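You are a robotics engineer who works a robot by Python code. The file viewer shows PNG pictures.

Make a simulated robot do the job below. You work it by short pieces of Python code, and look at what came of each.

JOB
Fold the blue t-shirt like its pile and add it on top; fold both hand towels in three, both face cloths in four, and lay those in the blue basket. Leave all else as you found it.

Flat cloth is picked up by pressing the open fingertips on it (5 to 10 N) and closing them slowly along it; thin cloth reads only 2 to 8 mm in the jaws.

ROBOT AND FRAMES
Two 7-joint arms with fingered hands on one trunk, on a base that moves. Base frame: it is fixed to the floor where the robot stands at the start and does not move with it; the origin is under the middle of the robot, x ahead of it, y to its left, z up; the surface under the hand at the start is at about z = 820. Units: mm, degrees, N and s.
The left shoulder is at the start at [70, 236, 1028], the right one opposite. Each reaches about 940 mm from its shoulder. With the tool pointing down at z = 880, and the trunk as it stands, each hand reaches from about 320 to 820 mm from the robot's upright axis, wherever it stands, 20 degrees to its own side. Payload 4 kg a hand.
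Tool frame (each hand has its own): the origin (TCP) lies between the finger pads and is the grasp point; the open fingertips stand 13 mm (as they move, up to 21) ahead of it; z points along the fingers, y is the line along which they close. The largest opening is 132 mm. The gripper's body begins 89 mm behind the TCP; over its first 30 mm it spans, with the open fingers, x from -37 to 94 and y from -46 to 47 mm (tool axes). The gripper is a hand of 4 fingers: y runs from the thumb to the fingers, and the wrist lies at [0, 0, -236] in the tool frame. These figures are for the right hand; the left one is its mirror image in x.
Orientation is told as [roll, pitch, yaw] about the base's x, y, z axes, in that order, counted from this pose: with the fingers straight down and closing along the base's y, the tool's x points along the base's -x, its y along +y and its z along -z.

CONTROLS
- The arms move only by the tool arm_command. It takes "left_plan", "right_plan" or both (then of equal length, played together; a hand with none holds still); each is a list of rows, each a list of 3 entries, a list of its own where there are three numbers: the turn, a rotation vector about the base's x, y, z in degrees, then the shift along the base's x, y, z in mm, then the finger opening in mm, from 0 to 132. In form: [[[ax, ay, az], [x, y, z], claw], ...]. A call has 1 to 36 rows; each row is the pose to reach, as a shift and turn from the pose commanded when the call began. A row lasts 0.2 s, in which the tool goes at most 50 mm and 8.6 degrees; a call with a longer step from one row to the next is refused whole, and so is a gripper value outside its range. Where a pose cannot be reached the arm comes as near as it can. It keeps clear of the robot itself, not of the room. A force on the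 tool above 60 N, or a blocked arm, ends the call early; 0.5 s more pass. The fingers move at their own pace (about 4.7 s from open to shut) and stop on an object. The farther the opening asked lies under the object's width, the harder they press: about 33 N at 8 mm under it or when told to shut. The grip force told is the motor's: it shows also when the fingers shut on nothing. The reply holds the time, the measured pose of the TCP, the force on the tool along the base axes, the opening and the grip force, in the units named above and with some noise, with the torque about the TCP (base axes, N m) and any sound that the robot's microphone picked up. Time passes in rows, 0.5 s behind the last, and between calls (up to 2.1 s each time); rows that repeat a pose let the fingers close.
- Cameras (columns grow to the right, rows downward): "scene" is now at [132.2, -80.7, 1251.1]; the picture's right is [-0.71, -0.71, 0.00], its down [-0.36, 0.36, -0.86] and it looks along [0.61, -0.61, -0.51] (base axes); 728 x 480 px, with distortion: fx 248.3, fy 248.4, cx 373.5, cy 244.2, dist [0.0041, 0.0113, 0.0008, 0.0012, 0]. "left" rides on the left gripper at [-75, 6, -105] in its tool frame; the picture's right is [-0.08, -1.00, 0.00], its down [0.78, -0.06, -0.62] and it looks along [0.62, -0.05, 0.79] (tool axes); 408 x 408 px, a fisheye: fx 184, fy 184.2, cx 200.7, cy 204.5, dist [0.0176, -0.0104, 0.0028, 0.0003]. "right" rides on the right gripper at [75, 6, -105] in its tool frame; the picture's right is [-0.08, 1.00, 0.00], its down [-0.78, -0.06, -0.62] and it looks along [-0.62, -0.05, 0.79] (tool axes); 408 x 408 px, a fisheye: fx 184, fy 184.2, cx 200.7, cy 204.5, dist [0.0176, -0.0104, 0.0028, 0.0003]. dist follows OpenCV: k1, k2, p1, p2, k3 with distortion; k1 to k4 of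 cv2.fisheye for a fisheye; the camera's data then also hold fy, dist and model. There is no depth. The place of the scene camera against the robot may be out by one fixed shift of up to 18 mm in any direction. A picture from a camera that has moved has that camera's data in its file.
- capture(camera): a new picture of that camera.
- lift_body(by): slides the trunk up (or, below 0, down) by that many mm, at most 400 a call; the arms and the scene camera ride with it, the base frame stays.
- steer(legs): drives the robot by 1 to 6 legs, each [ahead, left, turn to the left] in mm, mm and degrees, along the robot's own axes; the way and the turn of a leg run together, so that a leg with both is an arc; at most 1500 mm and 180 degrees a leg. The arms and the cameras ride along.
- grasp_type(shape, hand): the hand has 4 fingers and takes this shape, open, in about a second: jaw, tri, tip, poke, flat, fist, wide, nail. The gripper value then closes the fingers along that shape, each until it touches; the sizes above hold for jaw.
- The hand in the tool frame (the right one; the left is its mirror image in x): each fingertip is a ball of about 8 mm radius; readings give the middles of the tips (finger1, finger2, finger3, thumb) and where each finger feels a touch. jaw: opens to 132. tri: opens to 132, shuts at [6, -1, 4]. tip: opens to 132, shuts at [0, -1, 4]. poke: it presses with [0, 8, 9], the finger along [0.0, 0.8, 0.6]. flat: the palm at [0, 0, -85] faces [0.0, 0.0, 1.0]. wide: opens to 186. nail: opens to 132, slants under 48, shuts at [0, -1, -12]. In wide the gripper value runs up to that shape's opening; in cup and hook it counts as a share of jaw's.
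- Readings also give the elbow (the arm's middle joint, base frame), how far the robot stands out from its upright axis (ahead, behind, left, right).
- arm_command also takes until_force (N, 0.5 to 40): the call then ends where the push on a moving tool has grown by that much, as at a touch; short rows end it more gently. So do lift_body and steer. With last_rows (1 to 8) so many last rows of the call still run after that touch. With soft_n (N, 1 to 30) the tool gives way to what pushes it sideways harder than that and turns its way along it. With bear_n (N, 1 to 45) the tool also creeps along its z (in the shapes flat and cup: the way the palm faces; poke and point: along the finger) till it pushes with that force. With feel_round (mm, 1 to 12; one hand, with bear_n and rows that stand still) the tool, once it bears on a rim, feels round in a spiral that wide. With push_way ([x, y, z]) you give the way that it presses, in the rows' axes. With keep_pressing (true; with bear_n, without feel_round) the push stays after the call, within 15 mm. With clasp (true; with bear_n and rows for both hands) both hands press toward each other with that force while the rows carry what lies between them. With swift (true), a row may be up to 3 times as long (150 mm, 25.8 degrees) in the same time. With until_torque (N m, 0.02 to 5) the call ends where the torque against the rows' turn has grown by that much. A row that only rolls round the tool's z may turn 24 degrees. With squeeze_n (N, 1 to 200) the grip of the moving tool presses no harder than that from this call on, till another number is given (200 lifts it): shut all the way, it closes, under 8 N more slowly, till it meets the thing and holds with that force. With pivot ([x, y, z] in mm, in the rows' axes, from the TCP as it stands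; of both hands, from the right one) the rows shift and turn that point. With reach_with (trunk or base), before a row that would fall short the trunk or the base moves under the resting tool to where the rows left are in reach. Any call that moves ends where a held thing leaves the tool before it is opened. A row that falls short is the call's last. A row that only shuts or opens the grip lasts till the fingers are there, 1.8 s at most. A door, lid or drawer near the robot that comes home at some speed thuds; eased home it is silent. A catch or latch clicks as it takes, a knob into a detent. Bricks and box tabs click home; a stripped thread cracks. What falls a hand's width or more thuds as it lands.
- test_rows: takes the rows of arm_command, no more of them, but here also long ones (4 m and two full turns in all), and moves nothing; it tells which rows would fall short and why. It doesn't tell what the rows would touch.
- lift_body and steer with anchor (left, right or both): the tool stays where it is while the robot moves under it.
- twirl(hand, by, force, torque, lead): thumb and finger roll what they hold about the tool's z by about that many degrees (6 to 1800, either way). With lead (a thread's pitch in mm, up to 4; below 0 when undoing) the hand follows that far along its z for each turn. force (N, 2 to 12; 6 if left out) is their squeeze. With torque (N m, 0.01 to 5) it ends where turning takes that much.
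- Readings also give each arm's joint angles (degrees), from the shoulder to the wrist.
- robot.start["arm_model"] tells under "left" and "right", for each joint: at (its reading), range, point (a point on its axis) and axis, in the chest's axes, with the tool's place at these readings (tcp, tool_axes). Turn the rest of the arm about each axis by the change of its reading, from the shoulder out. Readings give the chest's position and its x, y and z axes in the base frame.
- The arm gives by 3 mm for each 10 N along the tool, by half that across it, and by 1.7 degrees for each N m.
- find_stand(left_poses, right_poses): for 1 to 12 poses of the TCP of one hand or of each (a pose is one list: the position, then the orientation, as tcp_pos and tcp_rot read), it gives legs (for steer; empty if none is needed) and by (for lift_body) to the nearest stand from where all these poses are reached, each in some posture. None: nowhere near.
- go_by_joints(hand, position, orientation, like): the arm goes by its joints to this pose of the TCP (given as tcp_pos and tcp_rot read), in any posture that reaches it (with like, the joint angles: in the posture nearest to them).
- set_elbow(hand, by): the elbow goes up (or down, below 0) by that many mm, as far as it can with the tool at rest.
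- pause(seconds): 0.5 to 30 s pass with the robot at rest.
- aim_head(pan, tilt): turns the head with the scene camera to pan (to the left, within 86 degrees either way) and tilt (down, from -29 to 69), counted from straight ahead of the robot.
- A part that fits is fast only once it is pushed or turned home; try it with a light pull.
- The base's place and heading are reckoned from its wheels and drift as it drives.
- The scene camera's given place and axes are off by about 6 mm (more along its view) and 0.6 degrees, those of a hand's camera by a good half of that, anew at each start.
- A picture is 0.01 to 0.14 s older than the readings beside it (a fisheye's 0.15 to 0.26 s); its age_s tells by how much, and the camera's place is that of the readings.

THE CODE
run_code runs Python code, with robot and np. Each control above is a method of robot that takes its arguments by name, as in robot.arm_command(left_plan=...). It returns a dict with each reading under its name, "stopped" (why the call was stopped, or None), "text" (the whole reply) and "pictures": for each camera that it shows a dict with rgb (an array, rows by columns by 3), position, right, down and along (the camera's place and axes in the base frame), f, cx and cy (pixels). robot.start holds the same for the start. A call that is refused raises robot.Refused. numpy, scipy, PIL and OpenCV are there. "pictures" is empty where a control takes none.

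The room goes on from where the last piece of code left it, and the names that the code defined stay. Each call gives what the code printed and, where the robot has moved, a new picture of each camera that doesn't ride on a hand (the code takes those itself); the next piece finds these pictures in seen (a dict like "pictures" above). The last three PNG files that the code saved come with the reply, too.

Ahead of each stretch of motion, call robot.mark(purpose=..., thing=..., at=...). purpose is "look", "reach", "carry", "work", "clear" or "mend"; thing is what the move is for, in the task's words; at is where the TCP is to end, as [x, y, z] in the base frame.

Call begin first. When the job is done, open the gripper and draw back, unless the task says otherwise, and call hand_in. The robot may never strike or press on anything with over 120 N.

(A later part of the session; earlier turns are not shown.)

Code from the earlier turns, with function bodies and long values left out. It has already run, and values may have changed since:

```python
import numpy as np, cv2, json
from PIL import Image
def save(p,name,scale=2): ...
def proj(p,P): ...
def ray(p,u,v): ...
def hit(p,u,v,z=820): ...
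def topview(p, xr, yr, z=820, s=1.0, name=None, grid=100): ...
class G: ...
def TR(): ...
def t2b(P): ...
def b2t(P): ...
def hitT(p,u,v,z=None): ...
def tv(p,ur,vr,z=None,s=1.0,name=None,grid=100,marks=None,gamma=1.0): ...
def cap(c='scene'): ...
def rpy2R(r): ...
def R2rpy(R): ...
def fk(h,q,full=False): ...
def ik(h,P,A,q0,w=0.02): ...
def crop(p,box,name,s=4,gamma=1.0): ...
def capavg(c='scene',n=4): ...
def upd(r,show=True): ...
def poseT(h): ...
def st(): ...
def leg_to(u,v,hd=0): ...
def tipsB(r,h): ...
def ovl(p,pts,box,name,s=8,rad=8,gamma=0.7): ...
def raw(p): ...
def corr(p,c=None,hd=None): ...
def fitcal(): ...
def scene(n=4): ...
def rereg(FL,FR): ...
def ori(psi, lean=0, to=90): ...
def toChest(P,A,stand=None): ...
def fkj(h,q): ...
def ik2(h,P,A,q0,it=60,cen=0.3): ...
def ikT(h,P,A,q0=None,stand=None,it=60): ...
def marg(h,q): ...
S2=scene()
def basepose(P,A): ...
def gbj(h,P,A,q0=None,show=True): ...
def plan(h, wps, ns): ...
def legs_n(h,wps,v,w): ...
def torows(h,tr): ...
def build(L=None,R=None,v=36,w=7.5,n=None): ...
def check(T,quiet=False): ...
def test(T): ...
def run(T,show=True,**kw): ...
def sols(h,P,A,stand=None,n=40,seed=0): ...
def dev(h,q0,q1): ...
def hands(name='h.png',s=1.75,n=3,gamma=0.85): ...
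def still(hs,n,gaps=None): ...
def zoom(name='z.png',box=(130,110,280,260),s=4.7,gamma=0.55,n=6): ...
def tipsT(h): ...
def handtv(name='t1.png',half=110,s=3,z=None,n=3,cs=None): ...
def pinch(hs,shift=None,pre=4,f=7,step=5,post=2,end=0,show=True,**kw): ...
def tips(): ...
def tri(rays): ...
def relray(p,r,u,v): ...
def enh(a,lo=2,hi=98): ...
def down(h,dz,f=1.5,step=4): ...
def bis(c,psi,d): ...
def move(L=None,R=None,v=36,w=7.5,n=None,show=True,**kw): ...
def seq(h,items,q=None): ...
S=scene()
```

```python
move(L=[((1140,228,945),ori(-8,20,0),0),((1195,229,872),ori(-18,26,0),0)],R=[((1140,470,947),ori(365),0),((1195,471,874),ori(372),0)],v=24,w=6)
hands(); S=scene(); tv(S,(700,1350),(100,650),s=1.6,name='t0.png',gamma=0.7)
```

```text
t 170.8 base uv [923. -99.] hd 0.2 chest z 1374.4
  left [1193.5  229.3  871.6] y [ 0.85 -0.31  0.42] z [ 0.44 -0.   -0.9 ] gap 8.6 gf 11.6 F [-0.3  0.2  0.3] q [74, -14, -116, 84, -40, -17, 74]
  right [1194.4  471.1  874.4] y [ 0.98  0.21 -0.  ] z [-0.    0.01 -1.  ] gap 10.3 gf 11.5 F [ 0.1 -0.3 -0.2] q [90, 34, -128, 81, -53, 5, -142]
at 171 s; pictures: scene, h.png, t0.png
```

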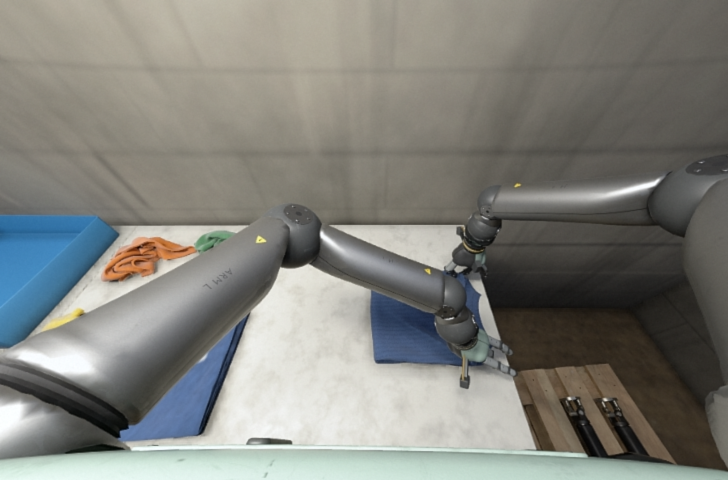

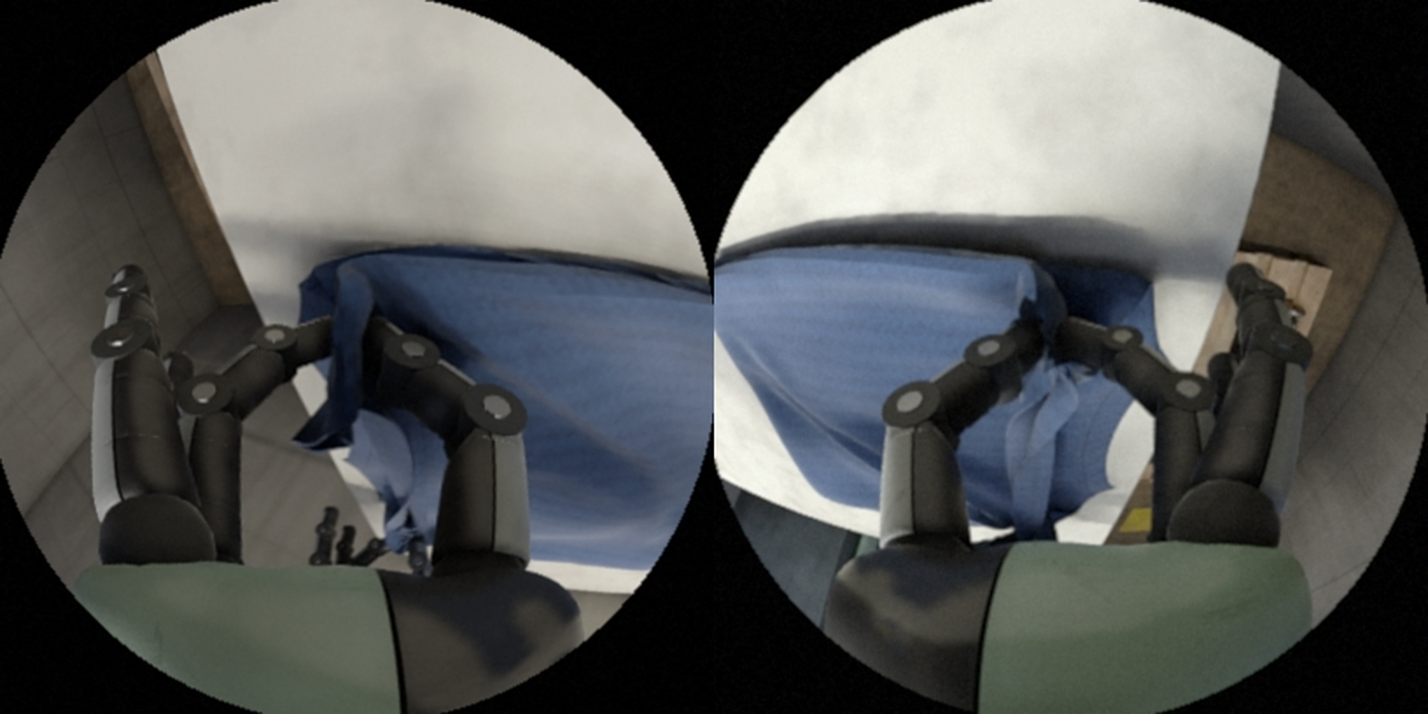

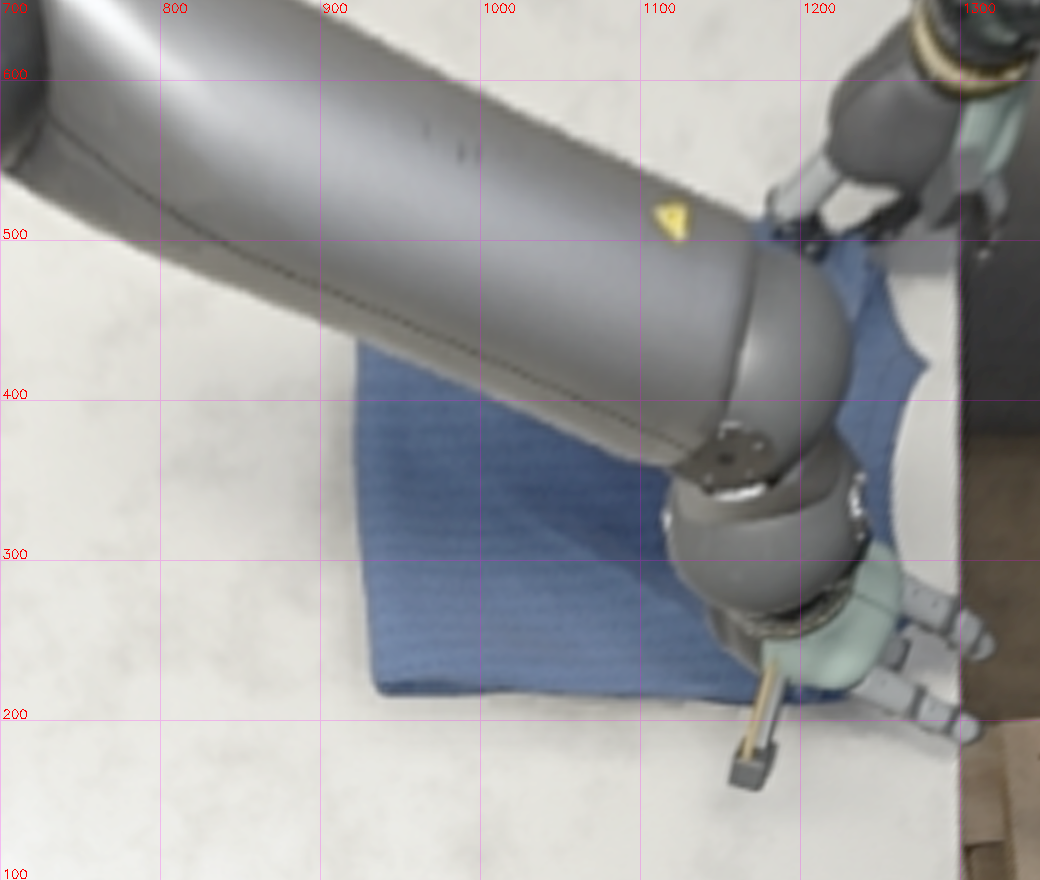

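```python
move(L=[((1197,229,866),None,0)],R=[((1212,471,860),None,0)],n=[3],show=False)
robot.mark(purpose='clear',thing='blue t-shirt',at=t2b([1000,230,950]).tolist())
move(L=[((1215,229,868),ori(-18,28,0),30),((1240,229,874),ori(-18,30,0),44),((1200,225,940),ori(-10,28,0),50),((1000,200,960),ori(30,0),56)],
     R=[((1230,471,858),None,30),((1262,471,860),None,44),((1235,475,940),ori(360),50),((1010,500,960),ori(325),56)],n=[6,4,3,5])
hands(); S=scene(); tv(S,(700,1350),(100,650),s=1.6,name='t0.png',gamma=0.7)
```

```text
t 177.3 base uv [923. -99.] hd 0.2 chest z 1373.4
  left [999.7 200.5 960.6] y [ 0.87  0.5  -0.  ] z [-0. -0. -1.] gap 54.8 gf 0.0 F [-0.2 -0.4  0.1] q [92, -8, -110, 113, -71, -6, 149]
  right [1009.5  500.2  960.4] y [ 0.82 -0.57  0.  ] z [-0.   -0.01 -1.  ] gap 54.8 gf 0.1 F [-0.3 -0.   0. ] q [91, 14, -111, 72, -70, 7, -85]
at 177 s; pictures: scene, h.png, t0.png
```

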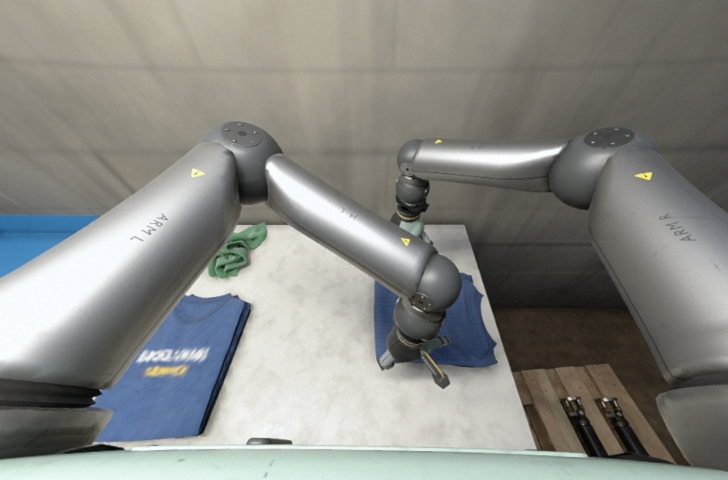

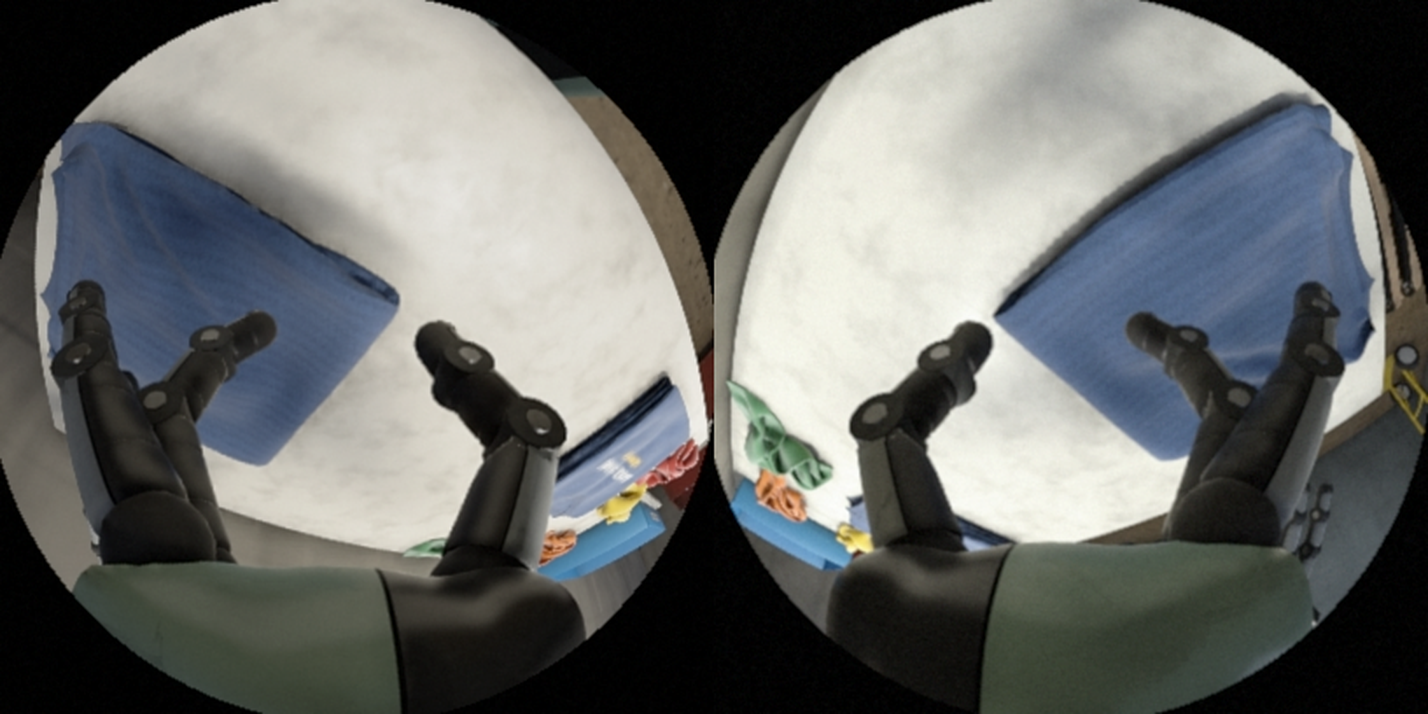

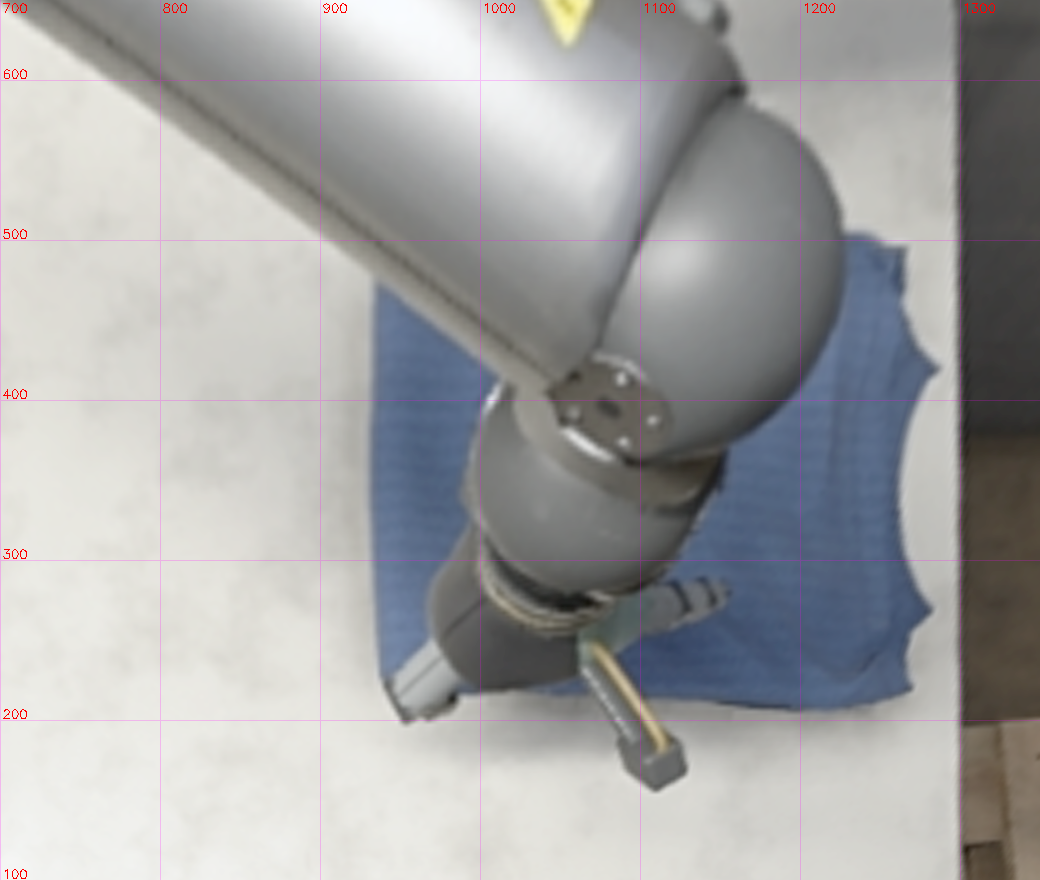

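```python
a=tv(G.L,(880,1320),(160,560),z=832,s=1.7,grid=50,gamma=0.7); b=tv(G.R,(880,1320),(160,560),z=838,s=1.7,grid=50,gamma=0.7)
Image.fromarray(np.hstack([a,b])).save('t1.png')
tv(S2,(200,600),(20,460),z=855,s=2,grid=50,gamma=0.7,name='t0.png')
```

```text
at 177 s; pictures: t1.png, t0.png
```

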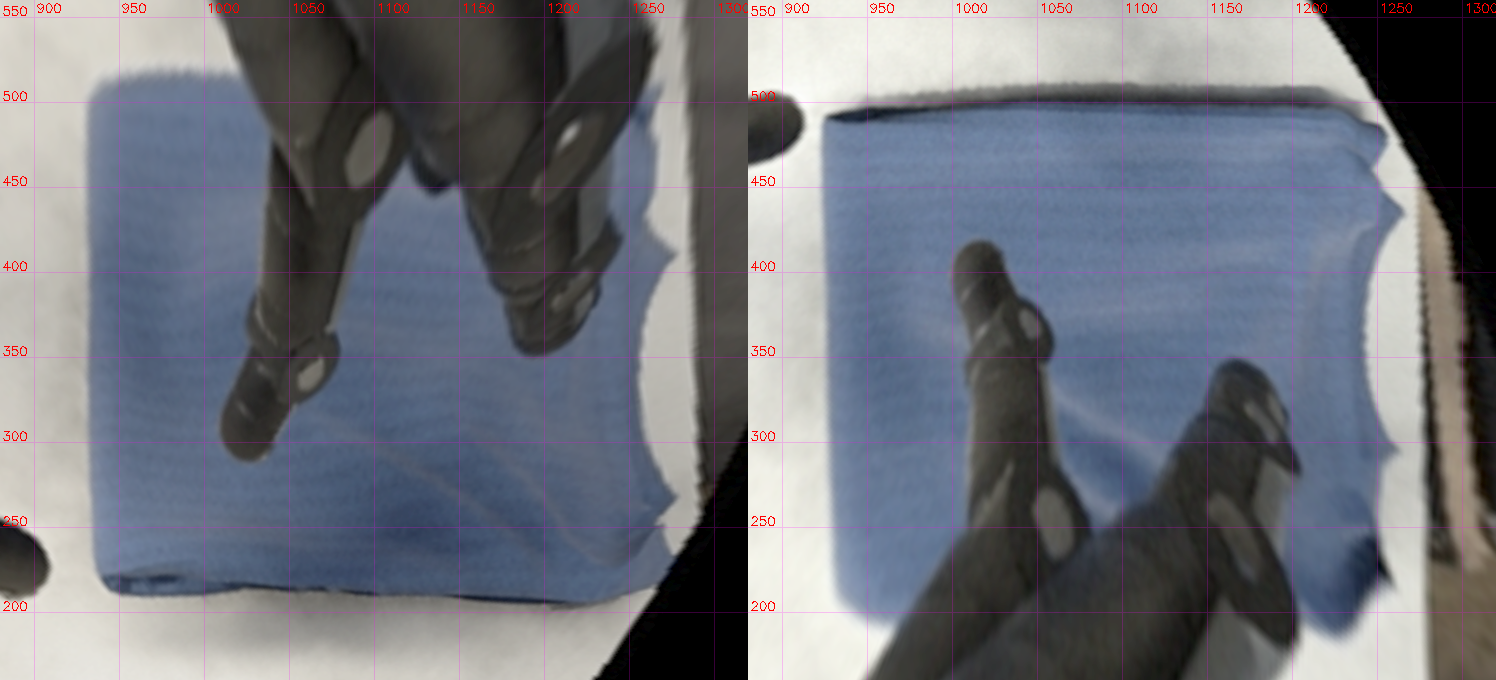

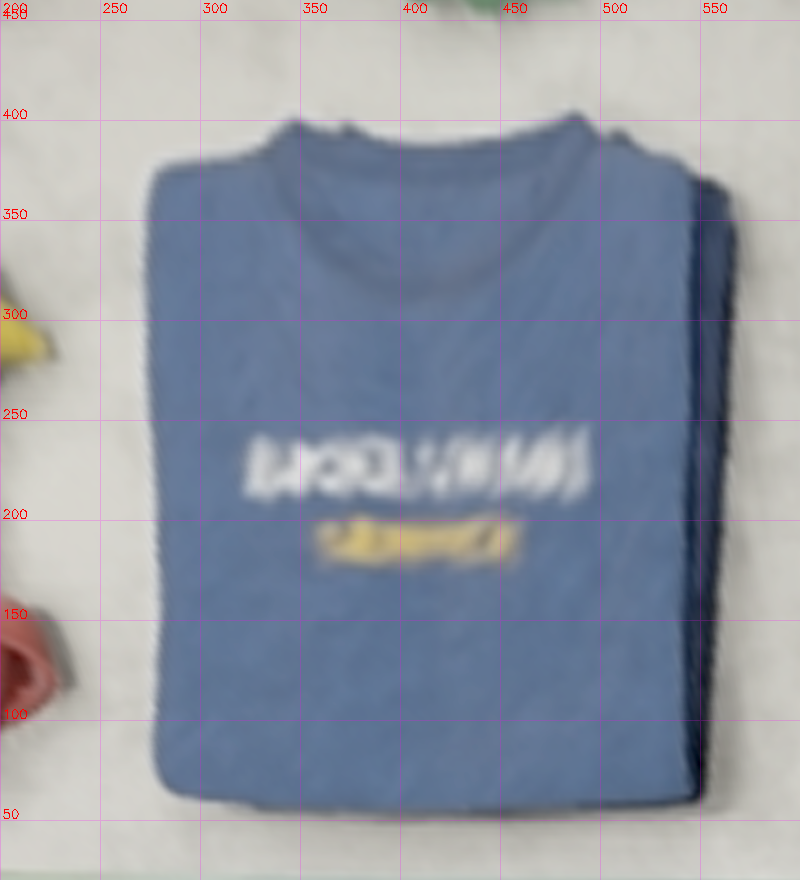

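```python
robot.mark(purpose='reach',thing='folded blue t-shirt',at=t2b([961,237,838]).tolist())
move(L=[((961,237,880),ori(45,5,45),56)],R=[((951,466,884),ori(315,5,315),56)])
handtv(z=830)
```

```text
t 179.1 base uv [923. -99.] hd 0.2 chest z 1374.4
  left [961.5 237.3 880.3] y [0.7  0.71 0.09] z [ 0.06  0.06 -1.  ] gap 54.8 gf 0.1 F [-0.  -0.4  0.1] q [83, 0, -119, 110, -62, -21, 152]
  right [950.8 465.9 884.2] y [ 0.7  -0.71  0.09] z [ 0.06 -0.06 -1.  ] gap 54.8 gf 0.1 F [ 0.  -0.1 -0.1] q [82, 1, -113, 60, -71, 5, -74]
at 179 s; pictures: scene, t1.png
```

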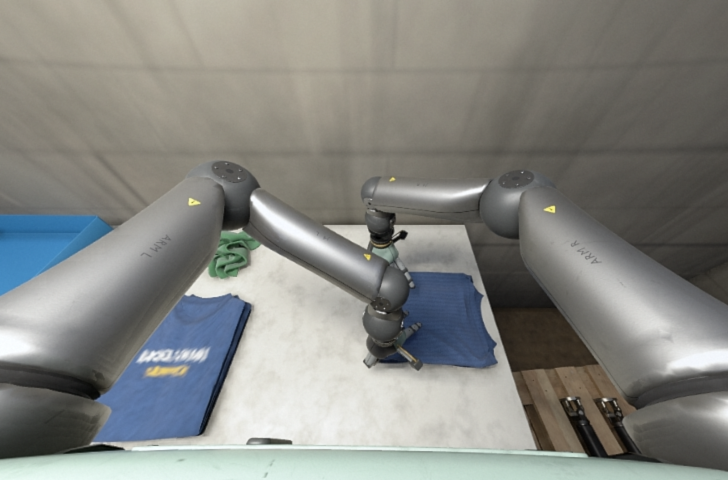

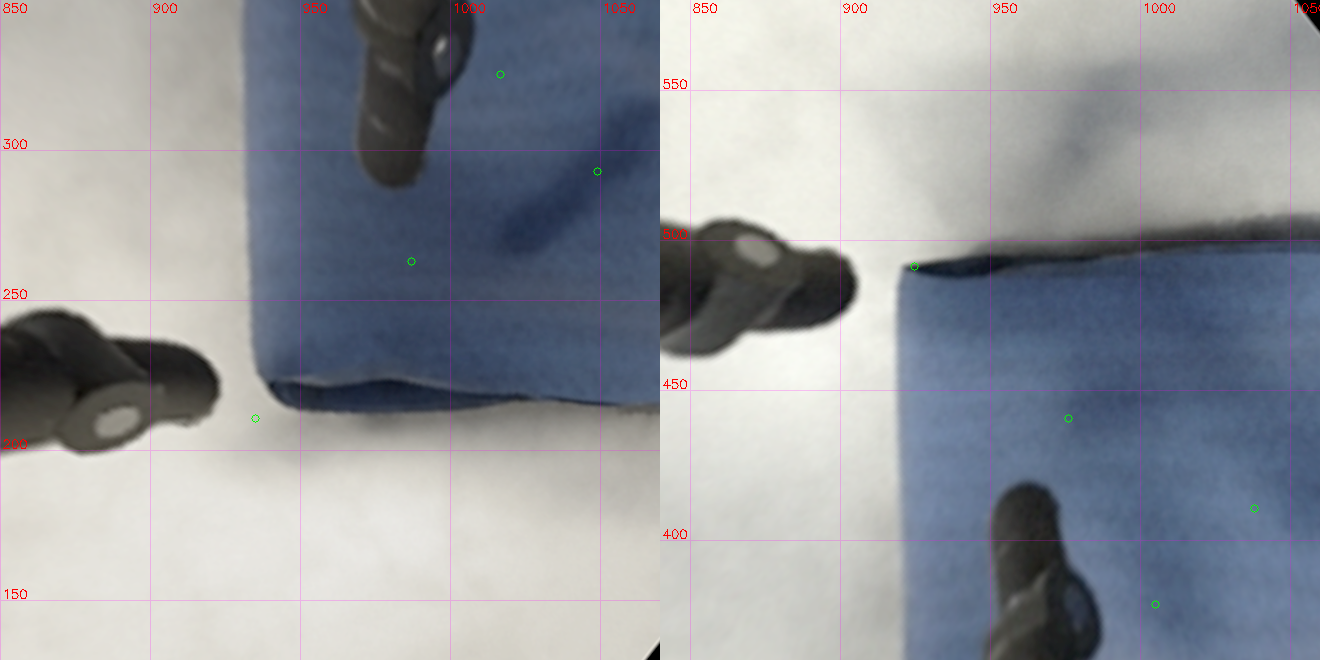

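```python
move(L=[((961,237,840),None,56)],R=[((944,472,844),None,56)],v=12,show=False)
pinch(['left','right'],{'left':(7,7,0),'right':(7,-7,0)},pre=4,f=6,end=0,post=2,squeeze_n=13)
tips(); zoom(box=(110,100,300,290),s=3.7)
```

```text
t 188.6 base uv [923. -99.] hd 0.2 chest z 1374.7
  left [967.3 244.1 835.5] y [0.7  0.71 0.09] z [ 0.06  0.06 -1.  ] gap 16.5 gf 12.6 F [-1.2  1.1  6. ] q [78, -1, -122, 102, -58, -22, 145]
  right [951.6 464.2 839.9] y [ 0.7  -0.71  0.09] z [ 0.06 -0.06 -1.  ] gap 13.2 gf 13.0 F [-0.3 -1.4  5.7] q [77, -2, -116, 52, -67, 5, -77]
left [[-22.6, 77.7, 4.1], [0.4, 10.0, 1.7], [22.8, 79.3, 3.4], [-0.3, -13.4, 2.6]] Tq [ 0.08 -0.06  0.02] []
right [[23.3, 82.6, 2.6], [0.1, 10.4, 1.8], [-22.5, 80.4, 2.6], [-0.3, -12.5, 2.9]] Tq [-0.05 -0.07 -0.01] []
at 189 s; pictures: scene, z.png
```

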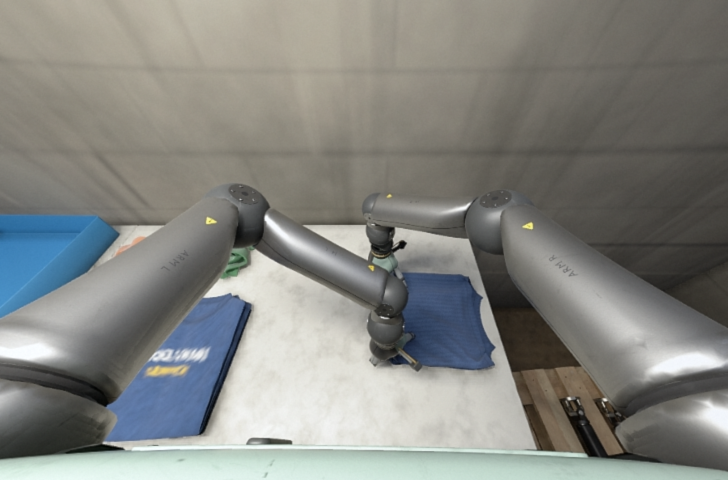

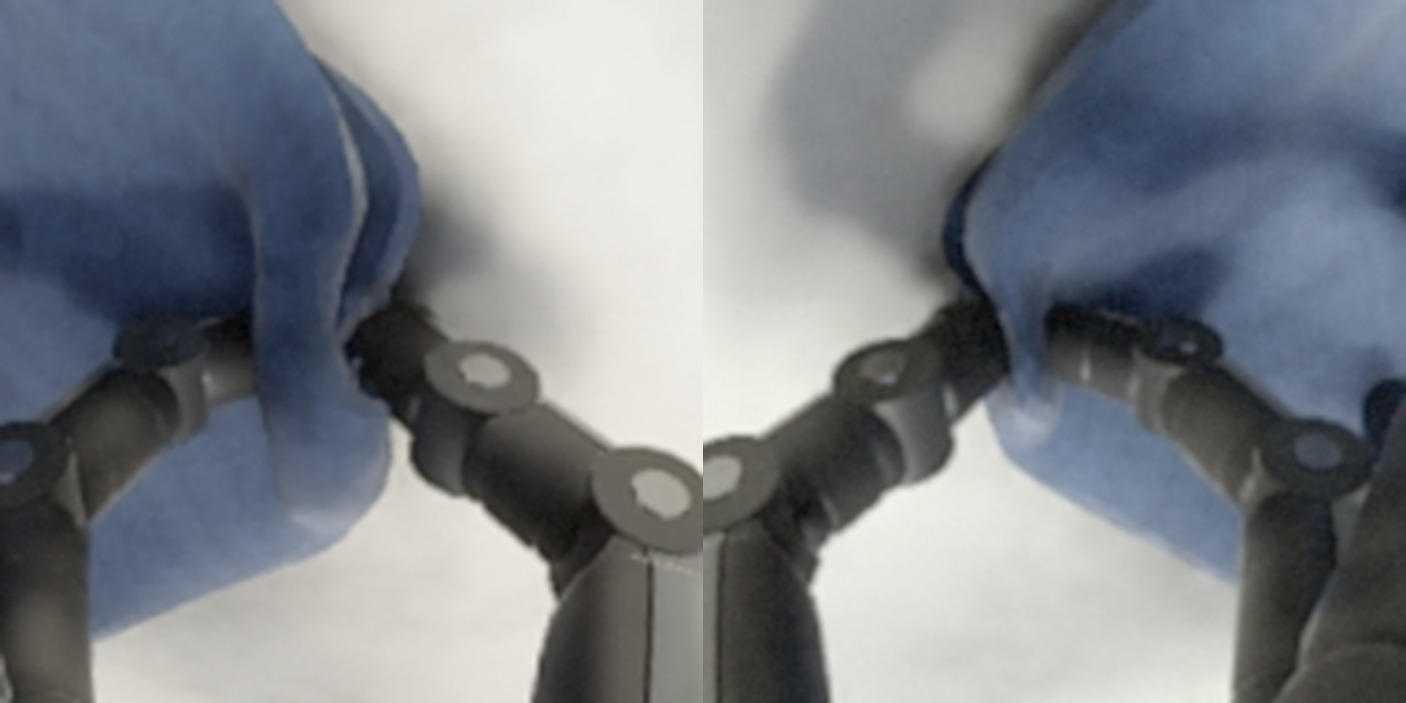

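```python
robot.mark(purpose='carry',thing='folded blue t-shirt, to its pile',at=t2b([290,92,888]).tolist())
move(L=[((970,240,868),ori(38,5,30),0),((985,232,960),ori(15,8,0),0)],R=[((962,468,872),ori(322,5,330),0),((985,476,964),ori(345,8,0),0)],v=24,w=6)
tips(); hands()
for cz in (1455,):
  for lean in (0,20,40):
    b=(923,-99,0,cz); print('lean',lean)
    seq('left',[(b,(960,240,1230),ori(0,lean,60)),(b,(850,300,1250),ori(-45,lean,90)),(b,(800,400,1250),ori(-90,lean,90))])
    seq('right',[(b,(960,484,1230),ori(0,lean,90)),(b,(1020,470,1250),ori(-45,lean,90)),(b,(1044,400,1250),ori(-90,lean,90))])
```

```text
t 190.3 base uv [923. -99.] hd 0.2 chest z 1376.6
  left [986.  232.1 958.4] y [0.96 0.26 0.14] z [ 0.14  0.   -0.99] gap 13.6 gf 13.0 F [ 0.2  2.5 -0.5] q [93, 3, -114, 117, -60, -11, 126]
  right [986.8 475.2 962.8] y [ 0.96 -0.26  0.13] z [ 0.14 -0.   -0.99] gap 9.2 gf 12.8 F [-0.1 -3.  -0.5] q [94, 5, -118, 74, -72, 8, -96]
left [[-22.6, 77.7, 4.1], [0.1, 10.7, 3.1], [23.3, 76.8, 4.1], [-0.1, -13.1, 2.3]] Tq [ 0.09 -0.01  0.02] []
right [[22.8, 78.2, 4.7], [0.5, 8.7, 3.2], [-22.7, 78.0, 4.4], [-0.4, -10.9, 1.7]] Tq [-0.02 -0.02 -0.01] []
lean 0
   left (923, -99, 0, 1455) (960, 240, 1230) err 0 0 m 22 [128, 3, -107, 122, -57, 25, 120]
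   left (923, -99, 0, 1455) (850, 300, 1250) err 0 0 m 19 [133, 21, -117, 125, -59, 27, 57]
   left (923, -99, 0, 1455) (800, 400, 1250) err 0 0 m 21 [130, 23, -124, 108, -63, 29, -9]
   right (923, -99, 0, 1455) (960, 484, 1230) err 0 0 m 21 [120, 5, -125, 81, -63, 35, -105]
   right (923, -99, 0, 1455) (1020, 470, 1250) err 0 0 m 20 [125, 14, -126, 90, -64, 34, -62]
   right (923, -99, 0, 1455) (1044, 400, 1250) err 0 0 m 21 [129, 24, -124, 108, -63, 29, -9]
lean 20
   left (923, -99, 0, 1455) (960, 240, 1230) err 0 0 m 6 [130, 5, -105, 138, -58, 0, 134]
   left (923, -99, 0, 1455) (850, 300, 1250) err 0 0 m 4 [137, 17, -115, 140, -60, 6, 73]
   left (923, -99, 0, 1455) (800, 400, 1250) err 0 0 m 18 [131, 27, -121, 126, -62, 4, 4]
   right (923, -99, 0, 1455) (960, 484, 1230) err 0 0 m 23 [122, 12, -120, 101, -61, 6, -92]
   right (923, -99, 0, 1455) (1020, 470, 1250) err 0 0 m 22 [126, 22, -121, 110, -62, 6, -50]
   right (923, -99, 0, 1455) (1044, 400, 1250) err 0 0 m 18 [131, 28, -121, 126, -63, 4, 4]
lean 40
   left (923, -99, 0, 1455) (960, 240, 1230) err 25 3 m 1 [116, -4, -97, 143, -83, -24, 151]
   left (923, -99, 0, 1455) (850, 300, 1250) err 24 3 m 1 [127, 4, -106, 143, -83, -11, 94]
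   left (923, -99, 0, 1455) (800, 400, 1250) err 0 0 m 5 [132, 22, -124, 139, -65, -23, 21]
   right (923, -99, 0, 1455) (960, 484, 1230) err 0 0 m 21 [122, 11, -121, 115, -63, -21, -78]
   right (923, -99, 0, 1455) (1020, 470, 1250) err 0 0 m 20 [126, 22, -122, 124, -63, -21, -37]
   right (923, -99, 0, 1455) (1044, 400, 1250) err 0 0 m 5 [132, 22, -124, 139, -65, -23, 21]
at 191 s; pictures: scene, h.png
```

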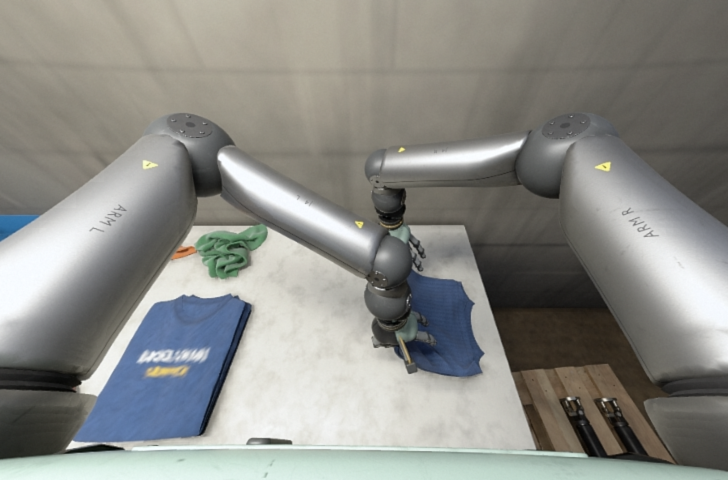

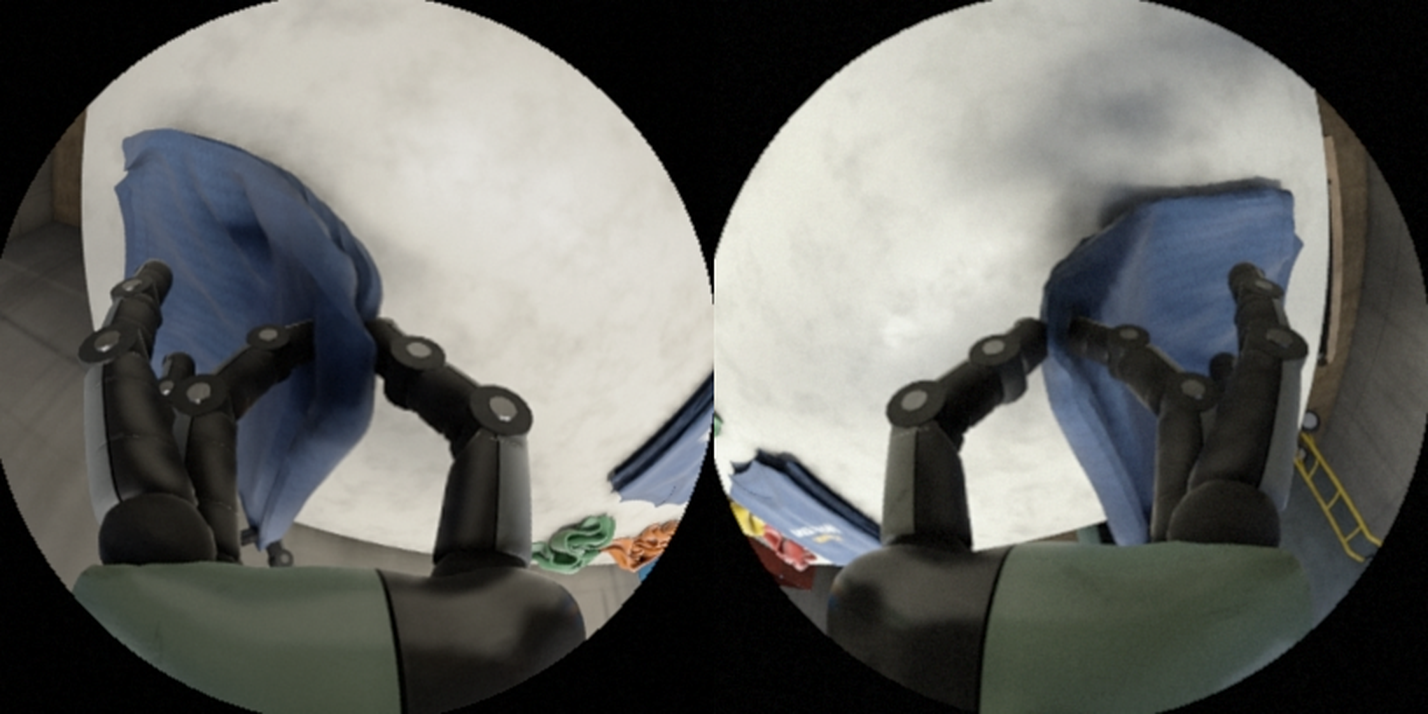

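```python
def pair(c,alpha,d,z,dpsi=0,lean=0,to=90,dz=3):
    e=np.array([np.cos(np.radians(alpha)),np.sin(np.radians(alpha))])*d/2
    return ((*(np.array(c)-e),z),ori(alpha-90+dpsi,lean,to),0),((*(np.array(c)+e),z+dz),ori(alpha-90-dpsi,lean,to),0)
def pmove(ws,**kw): return move(L=[w[0] for w in ws],R=[w[1] for w in ws],**kw)
pmove([pair((990,354),90,234,1000,10,5,0),pair((985,358),90,233,1160,4)],v=26,show=False)
upd(robot.lift_body(by=70))
pmove([pair((965,362),68,233,1245),pair((945,368),45,233,1250),pair((930,374),22,233,1250),pair((923,380),0,233,1250)],v=22,w=5)
hands()
```

```text
t 194.4 base uv [923. -99.] hd 0.2 chest z 1444.6
  left [ 985.2  242.  1228.5] y [ 1.    0.07 -0.  ] z [-0. -0. -1.] gap 12.1 gf 12.6 F [-0.   0.9 -0.5] q [121, 2, -98, 118, -69, 24, 123]
  right [ 985.3  476.  1231.2] y [ 1.   -0.07  0.  ] z [ 0.  0. -1.] gap 9.0 gf 13.2 F [ 0.2 -1.2 -0.2] q [119, 12, -117, 86, -72, 29, -104]
t 199.7 base uv [923. -99.] hd 0.2 chest z 1444.4
  left [ 806.2  378.9 1250.6] y [-0. -1. -0.] z [ 0.  0. -1.] gap 11.9 gf 12.7 F [ 0.9 -0.4 -0.8] q [129, 26, -118, 114, -68, 28, -5]
  right [1038.4  380.1 1253.6] y [-0. -1. -0.] z [-0.  0. -1.] gap 8.6 gf 13.4 F [-0.7 -0.1 -0.7] q [127, 27, -114, 113, -71, 27, -6]
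at 200 s; pictures: scene, h.png
```

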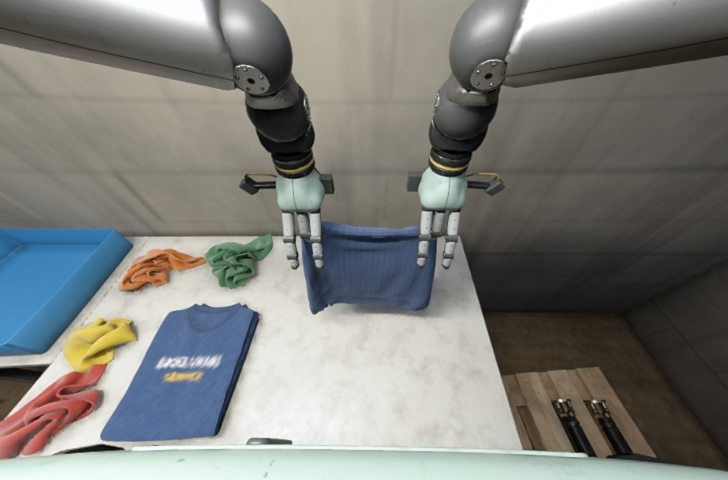

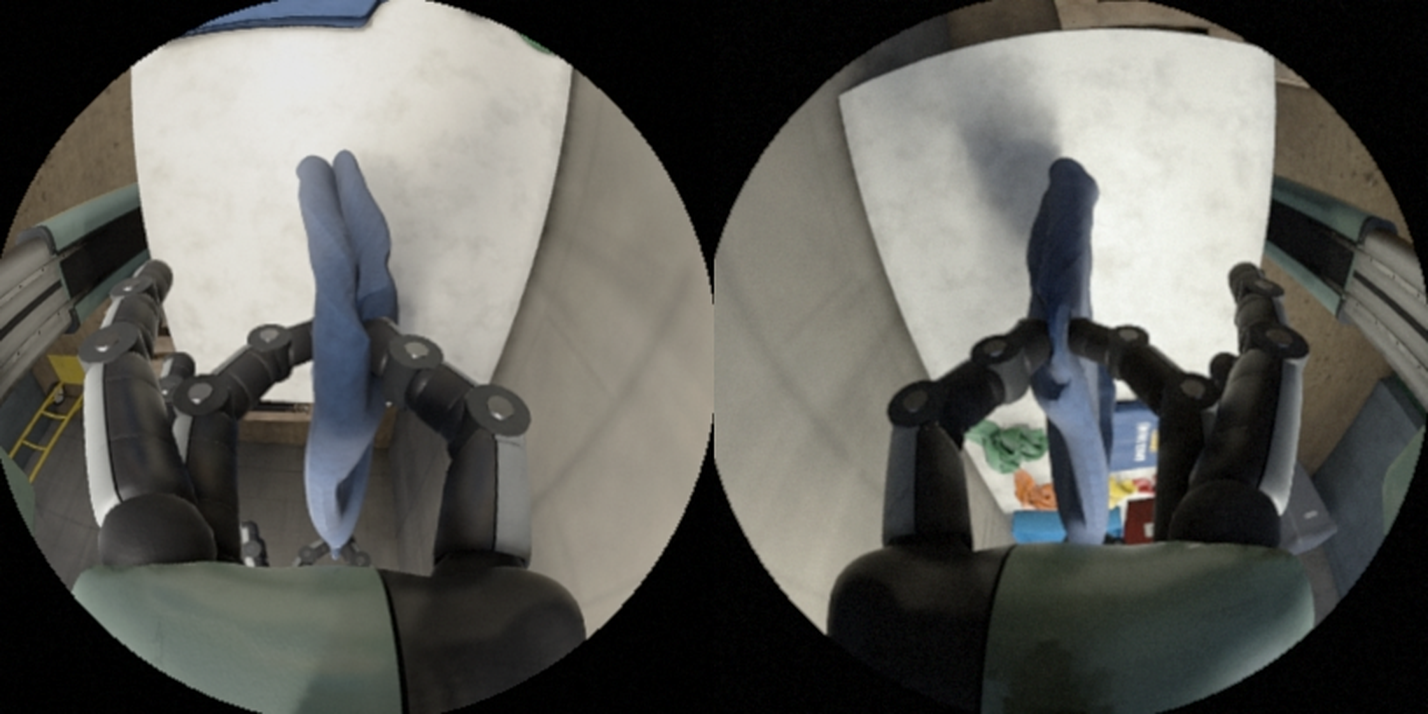

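```python
upd(robot.steer(legs=[leg_to(410,-175)]))
S=scene(); tv(S,(-50,750),(-50,750),z=855,s=1.3,name='t0.png',gamma=0.7,grid=50); hands()
```

```text
t 204.1 base uv [ 423. -166.] hd 0.6 chest z 1444.3
  left [ 301.   308.5 1250.7] y [ 0.01 -1.   -0.  ] z [-0.  0. -1.] gap 11.9 gf 12.8 F [ 0.9 -0.4 -0.6] q [129, 26, -118, 114, -68, 28, -5]
  right [ 533.5  311.7 1253.3] y [ 0.01 -1.    0.  ] z [ 0.  0. -1.] gap 8.6 gf 12.9 F [-0.9 -0.  -0.6] q [127, 27, -114, 113, -72, 27, -6]
at 205 s; pictures: scene, t0.png, h.png
```

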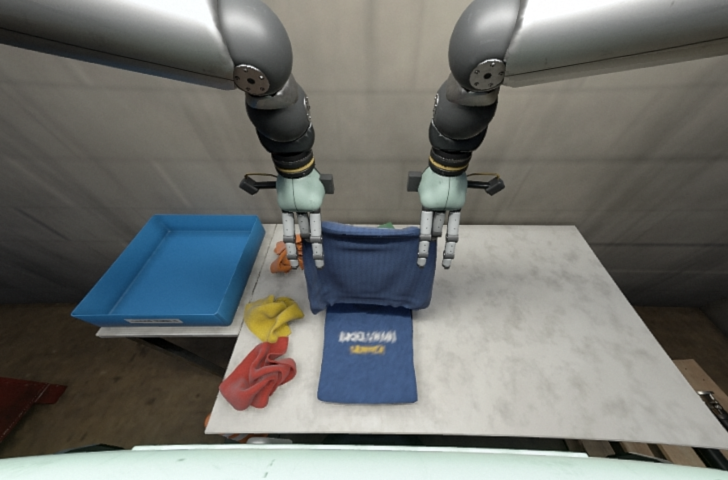

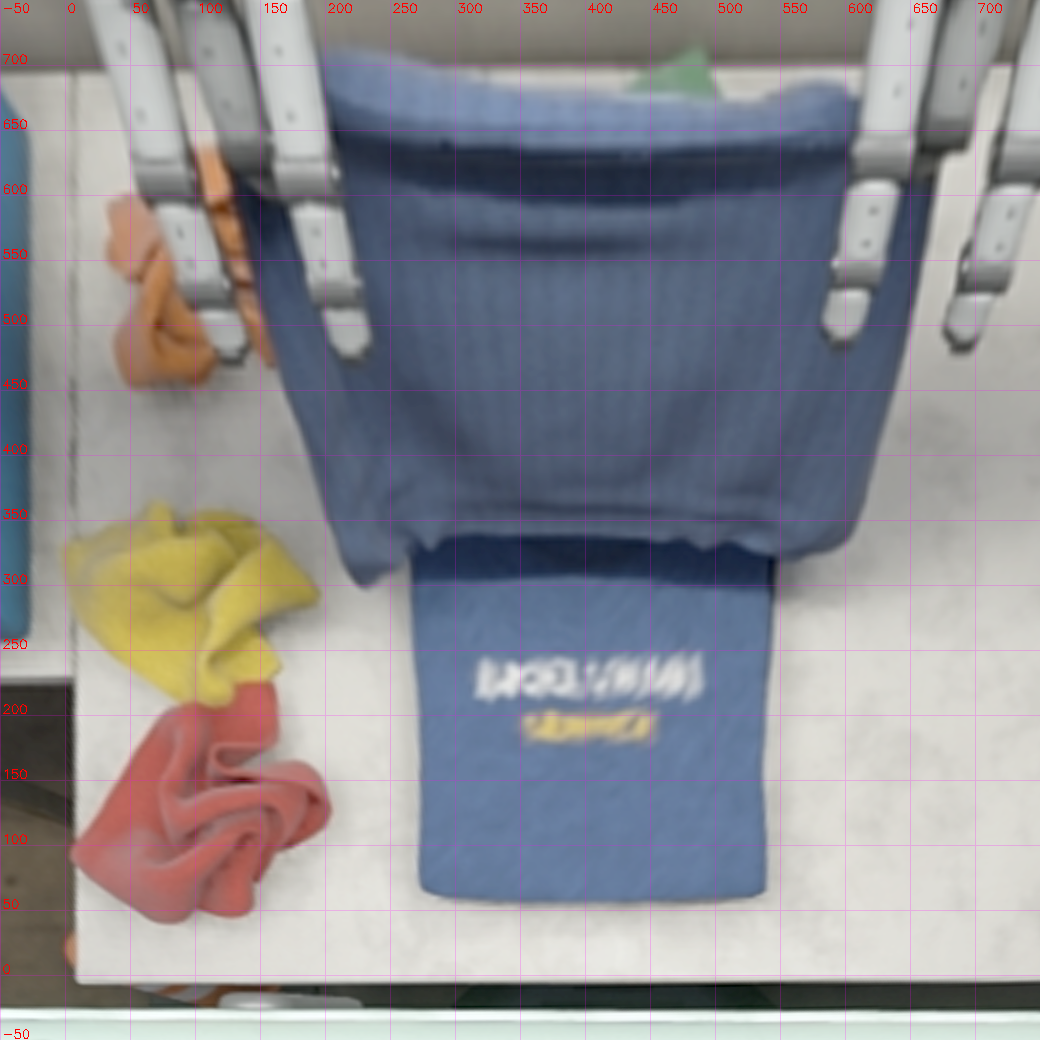

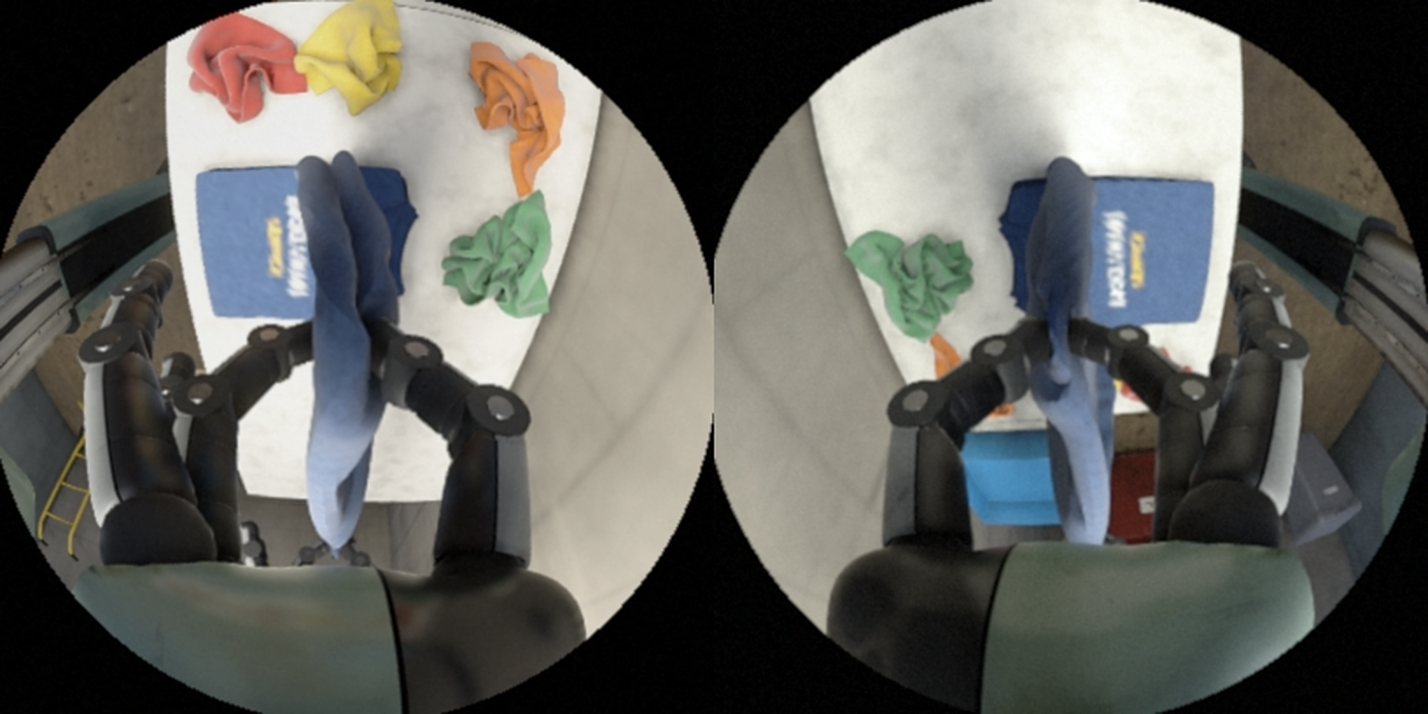

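```python
S=scene(8)
crop(S,(280,200,460,330),'c0.png',7,0.6)
def triT(obs):
    P,e=tri([(p['position'],ray(p,u,v)) for p,u,v in obs]); return b2t(P).round(),e
print(triT([(S,315,312),(G.L,312/1.75,160/1.75)]))
print(triT([(S,426,307),(G.R,351/1.75,160/1.75)]))
zoom(box=(130,60,280,330),s=3.6,gamma=0.6)
```

```text
(array([253., 260., 955.]), [4.9, 4.9])
(array([584., 307., 901.]), [2.4, 2.4])
at 205 s; pictures: c0.png, z.png
```

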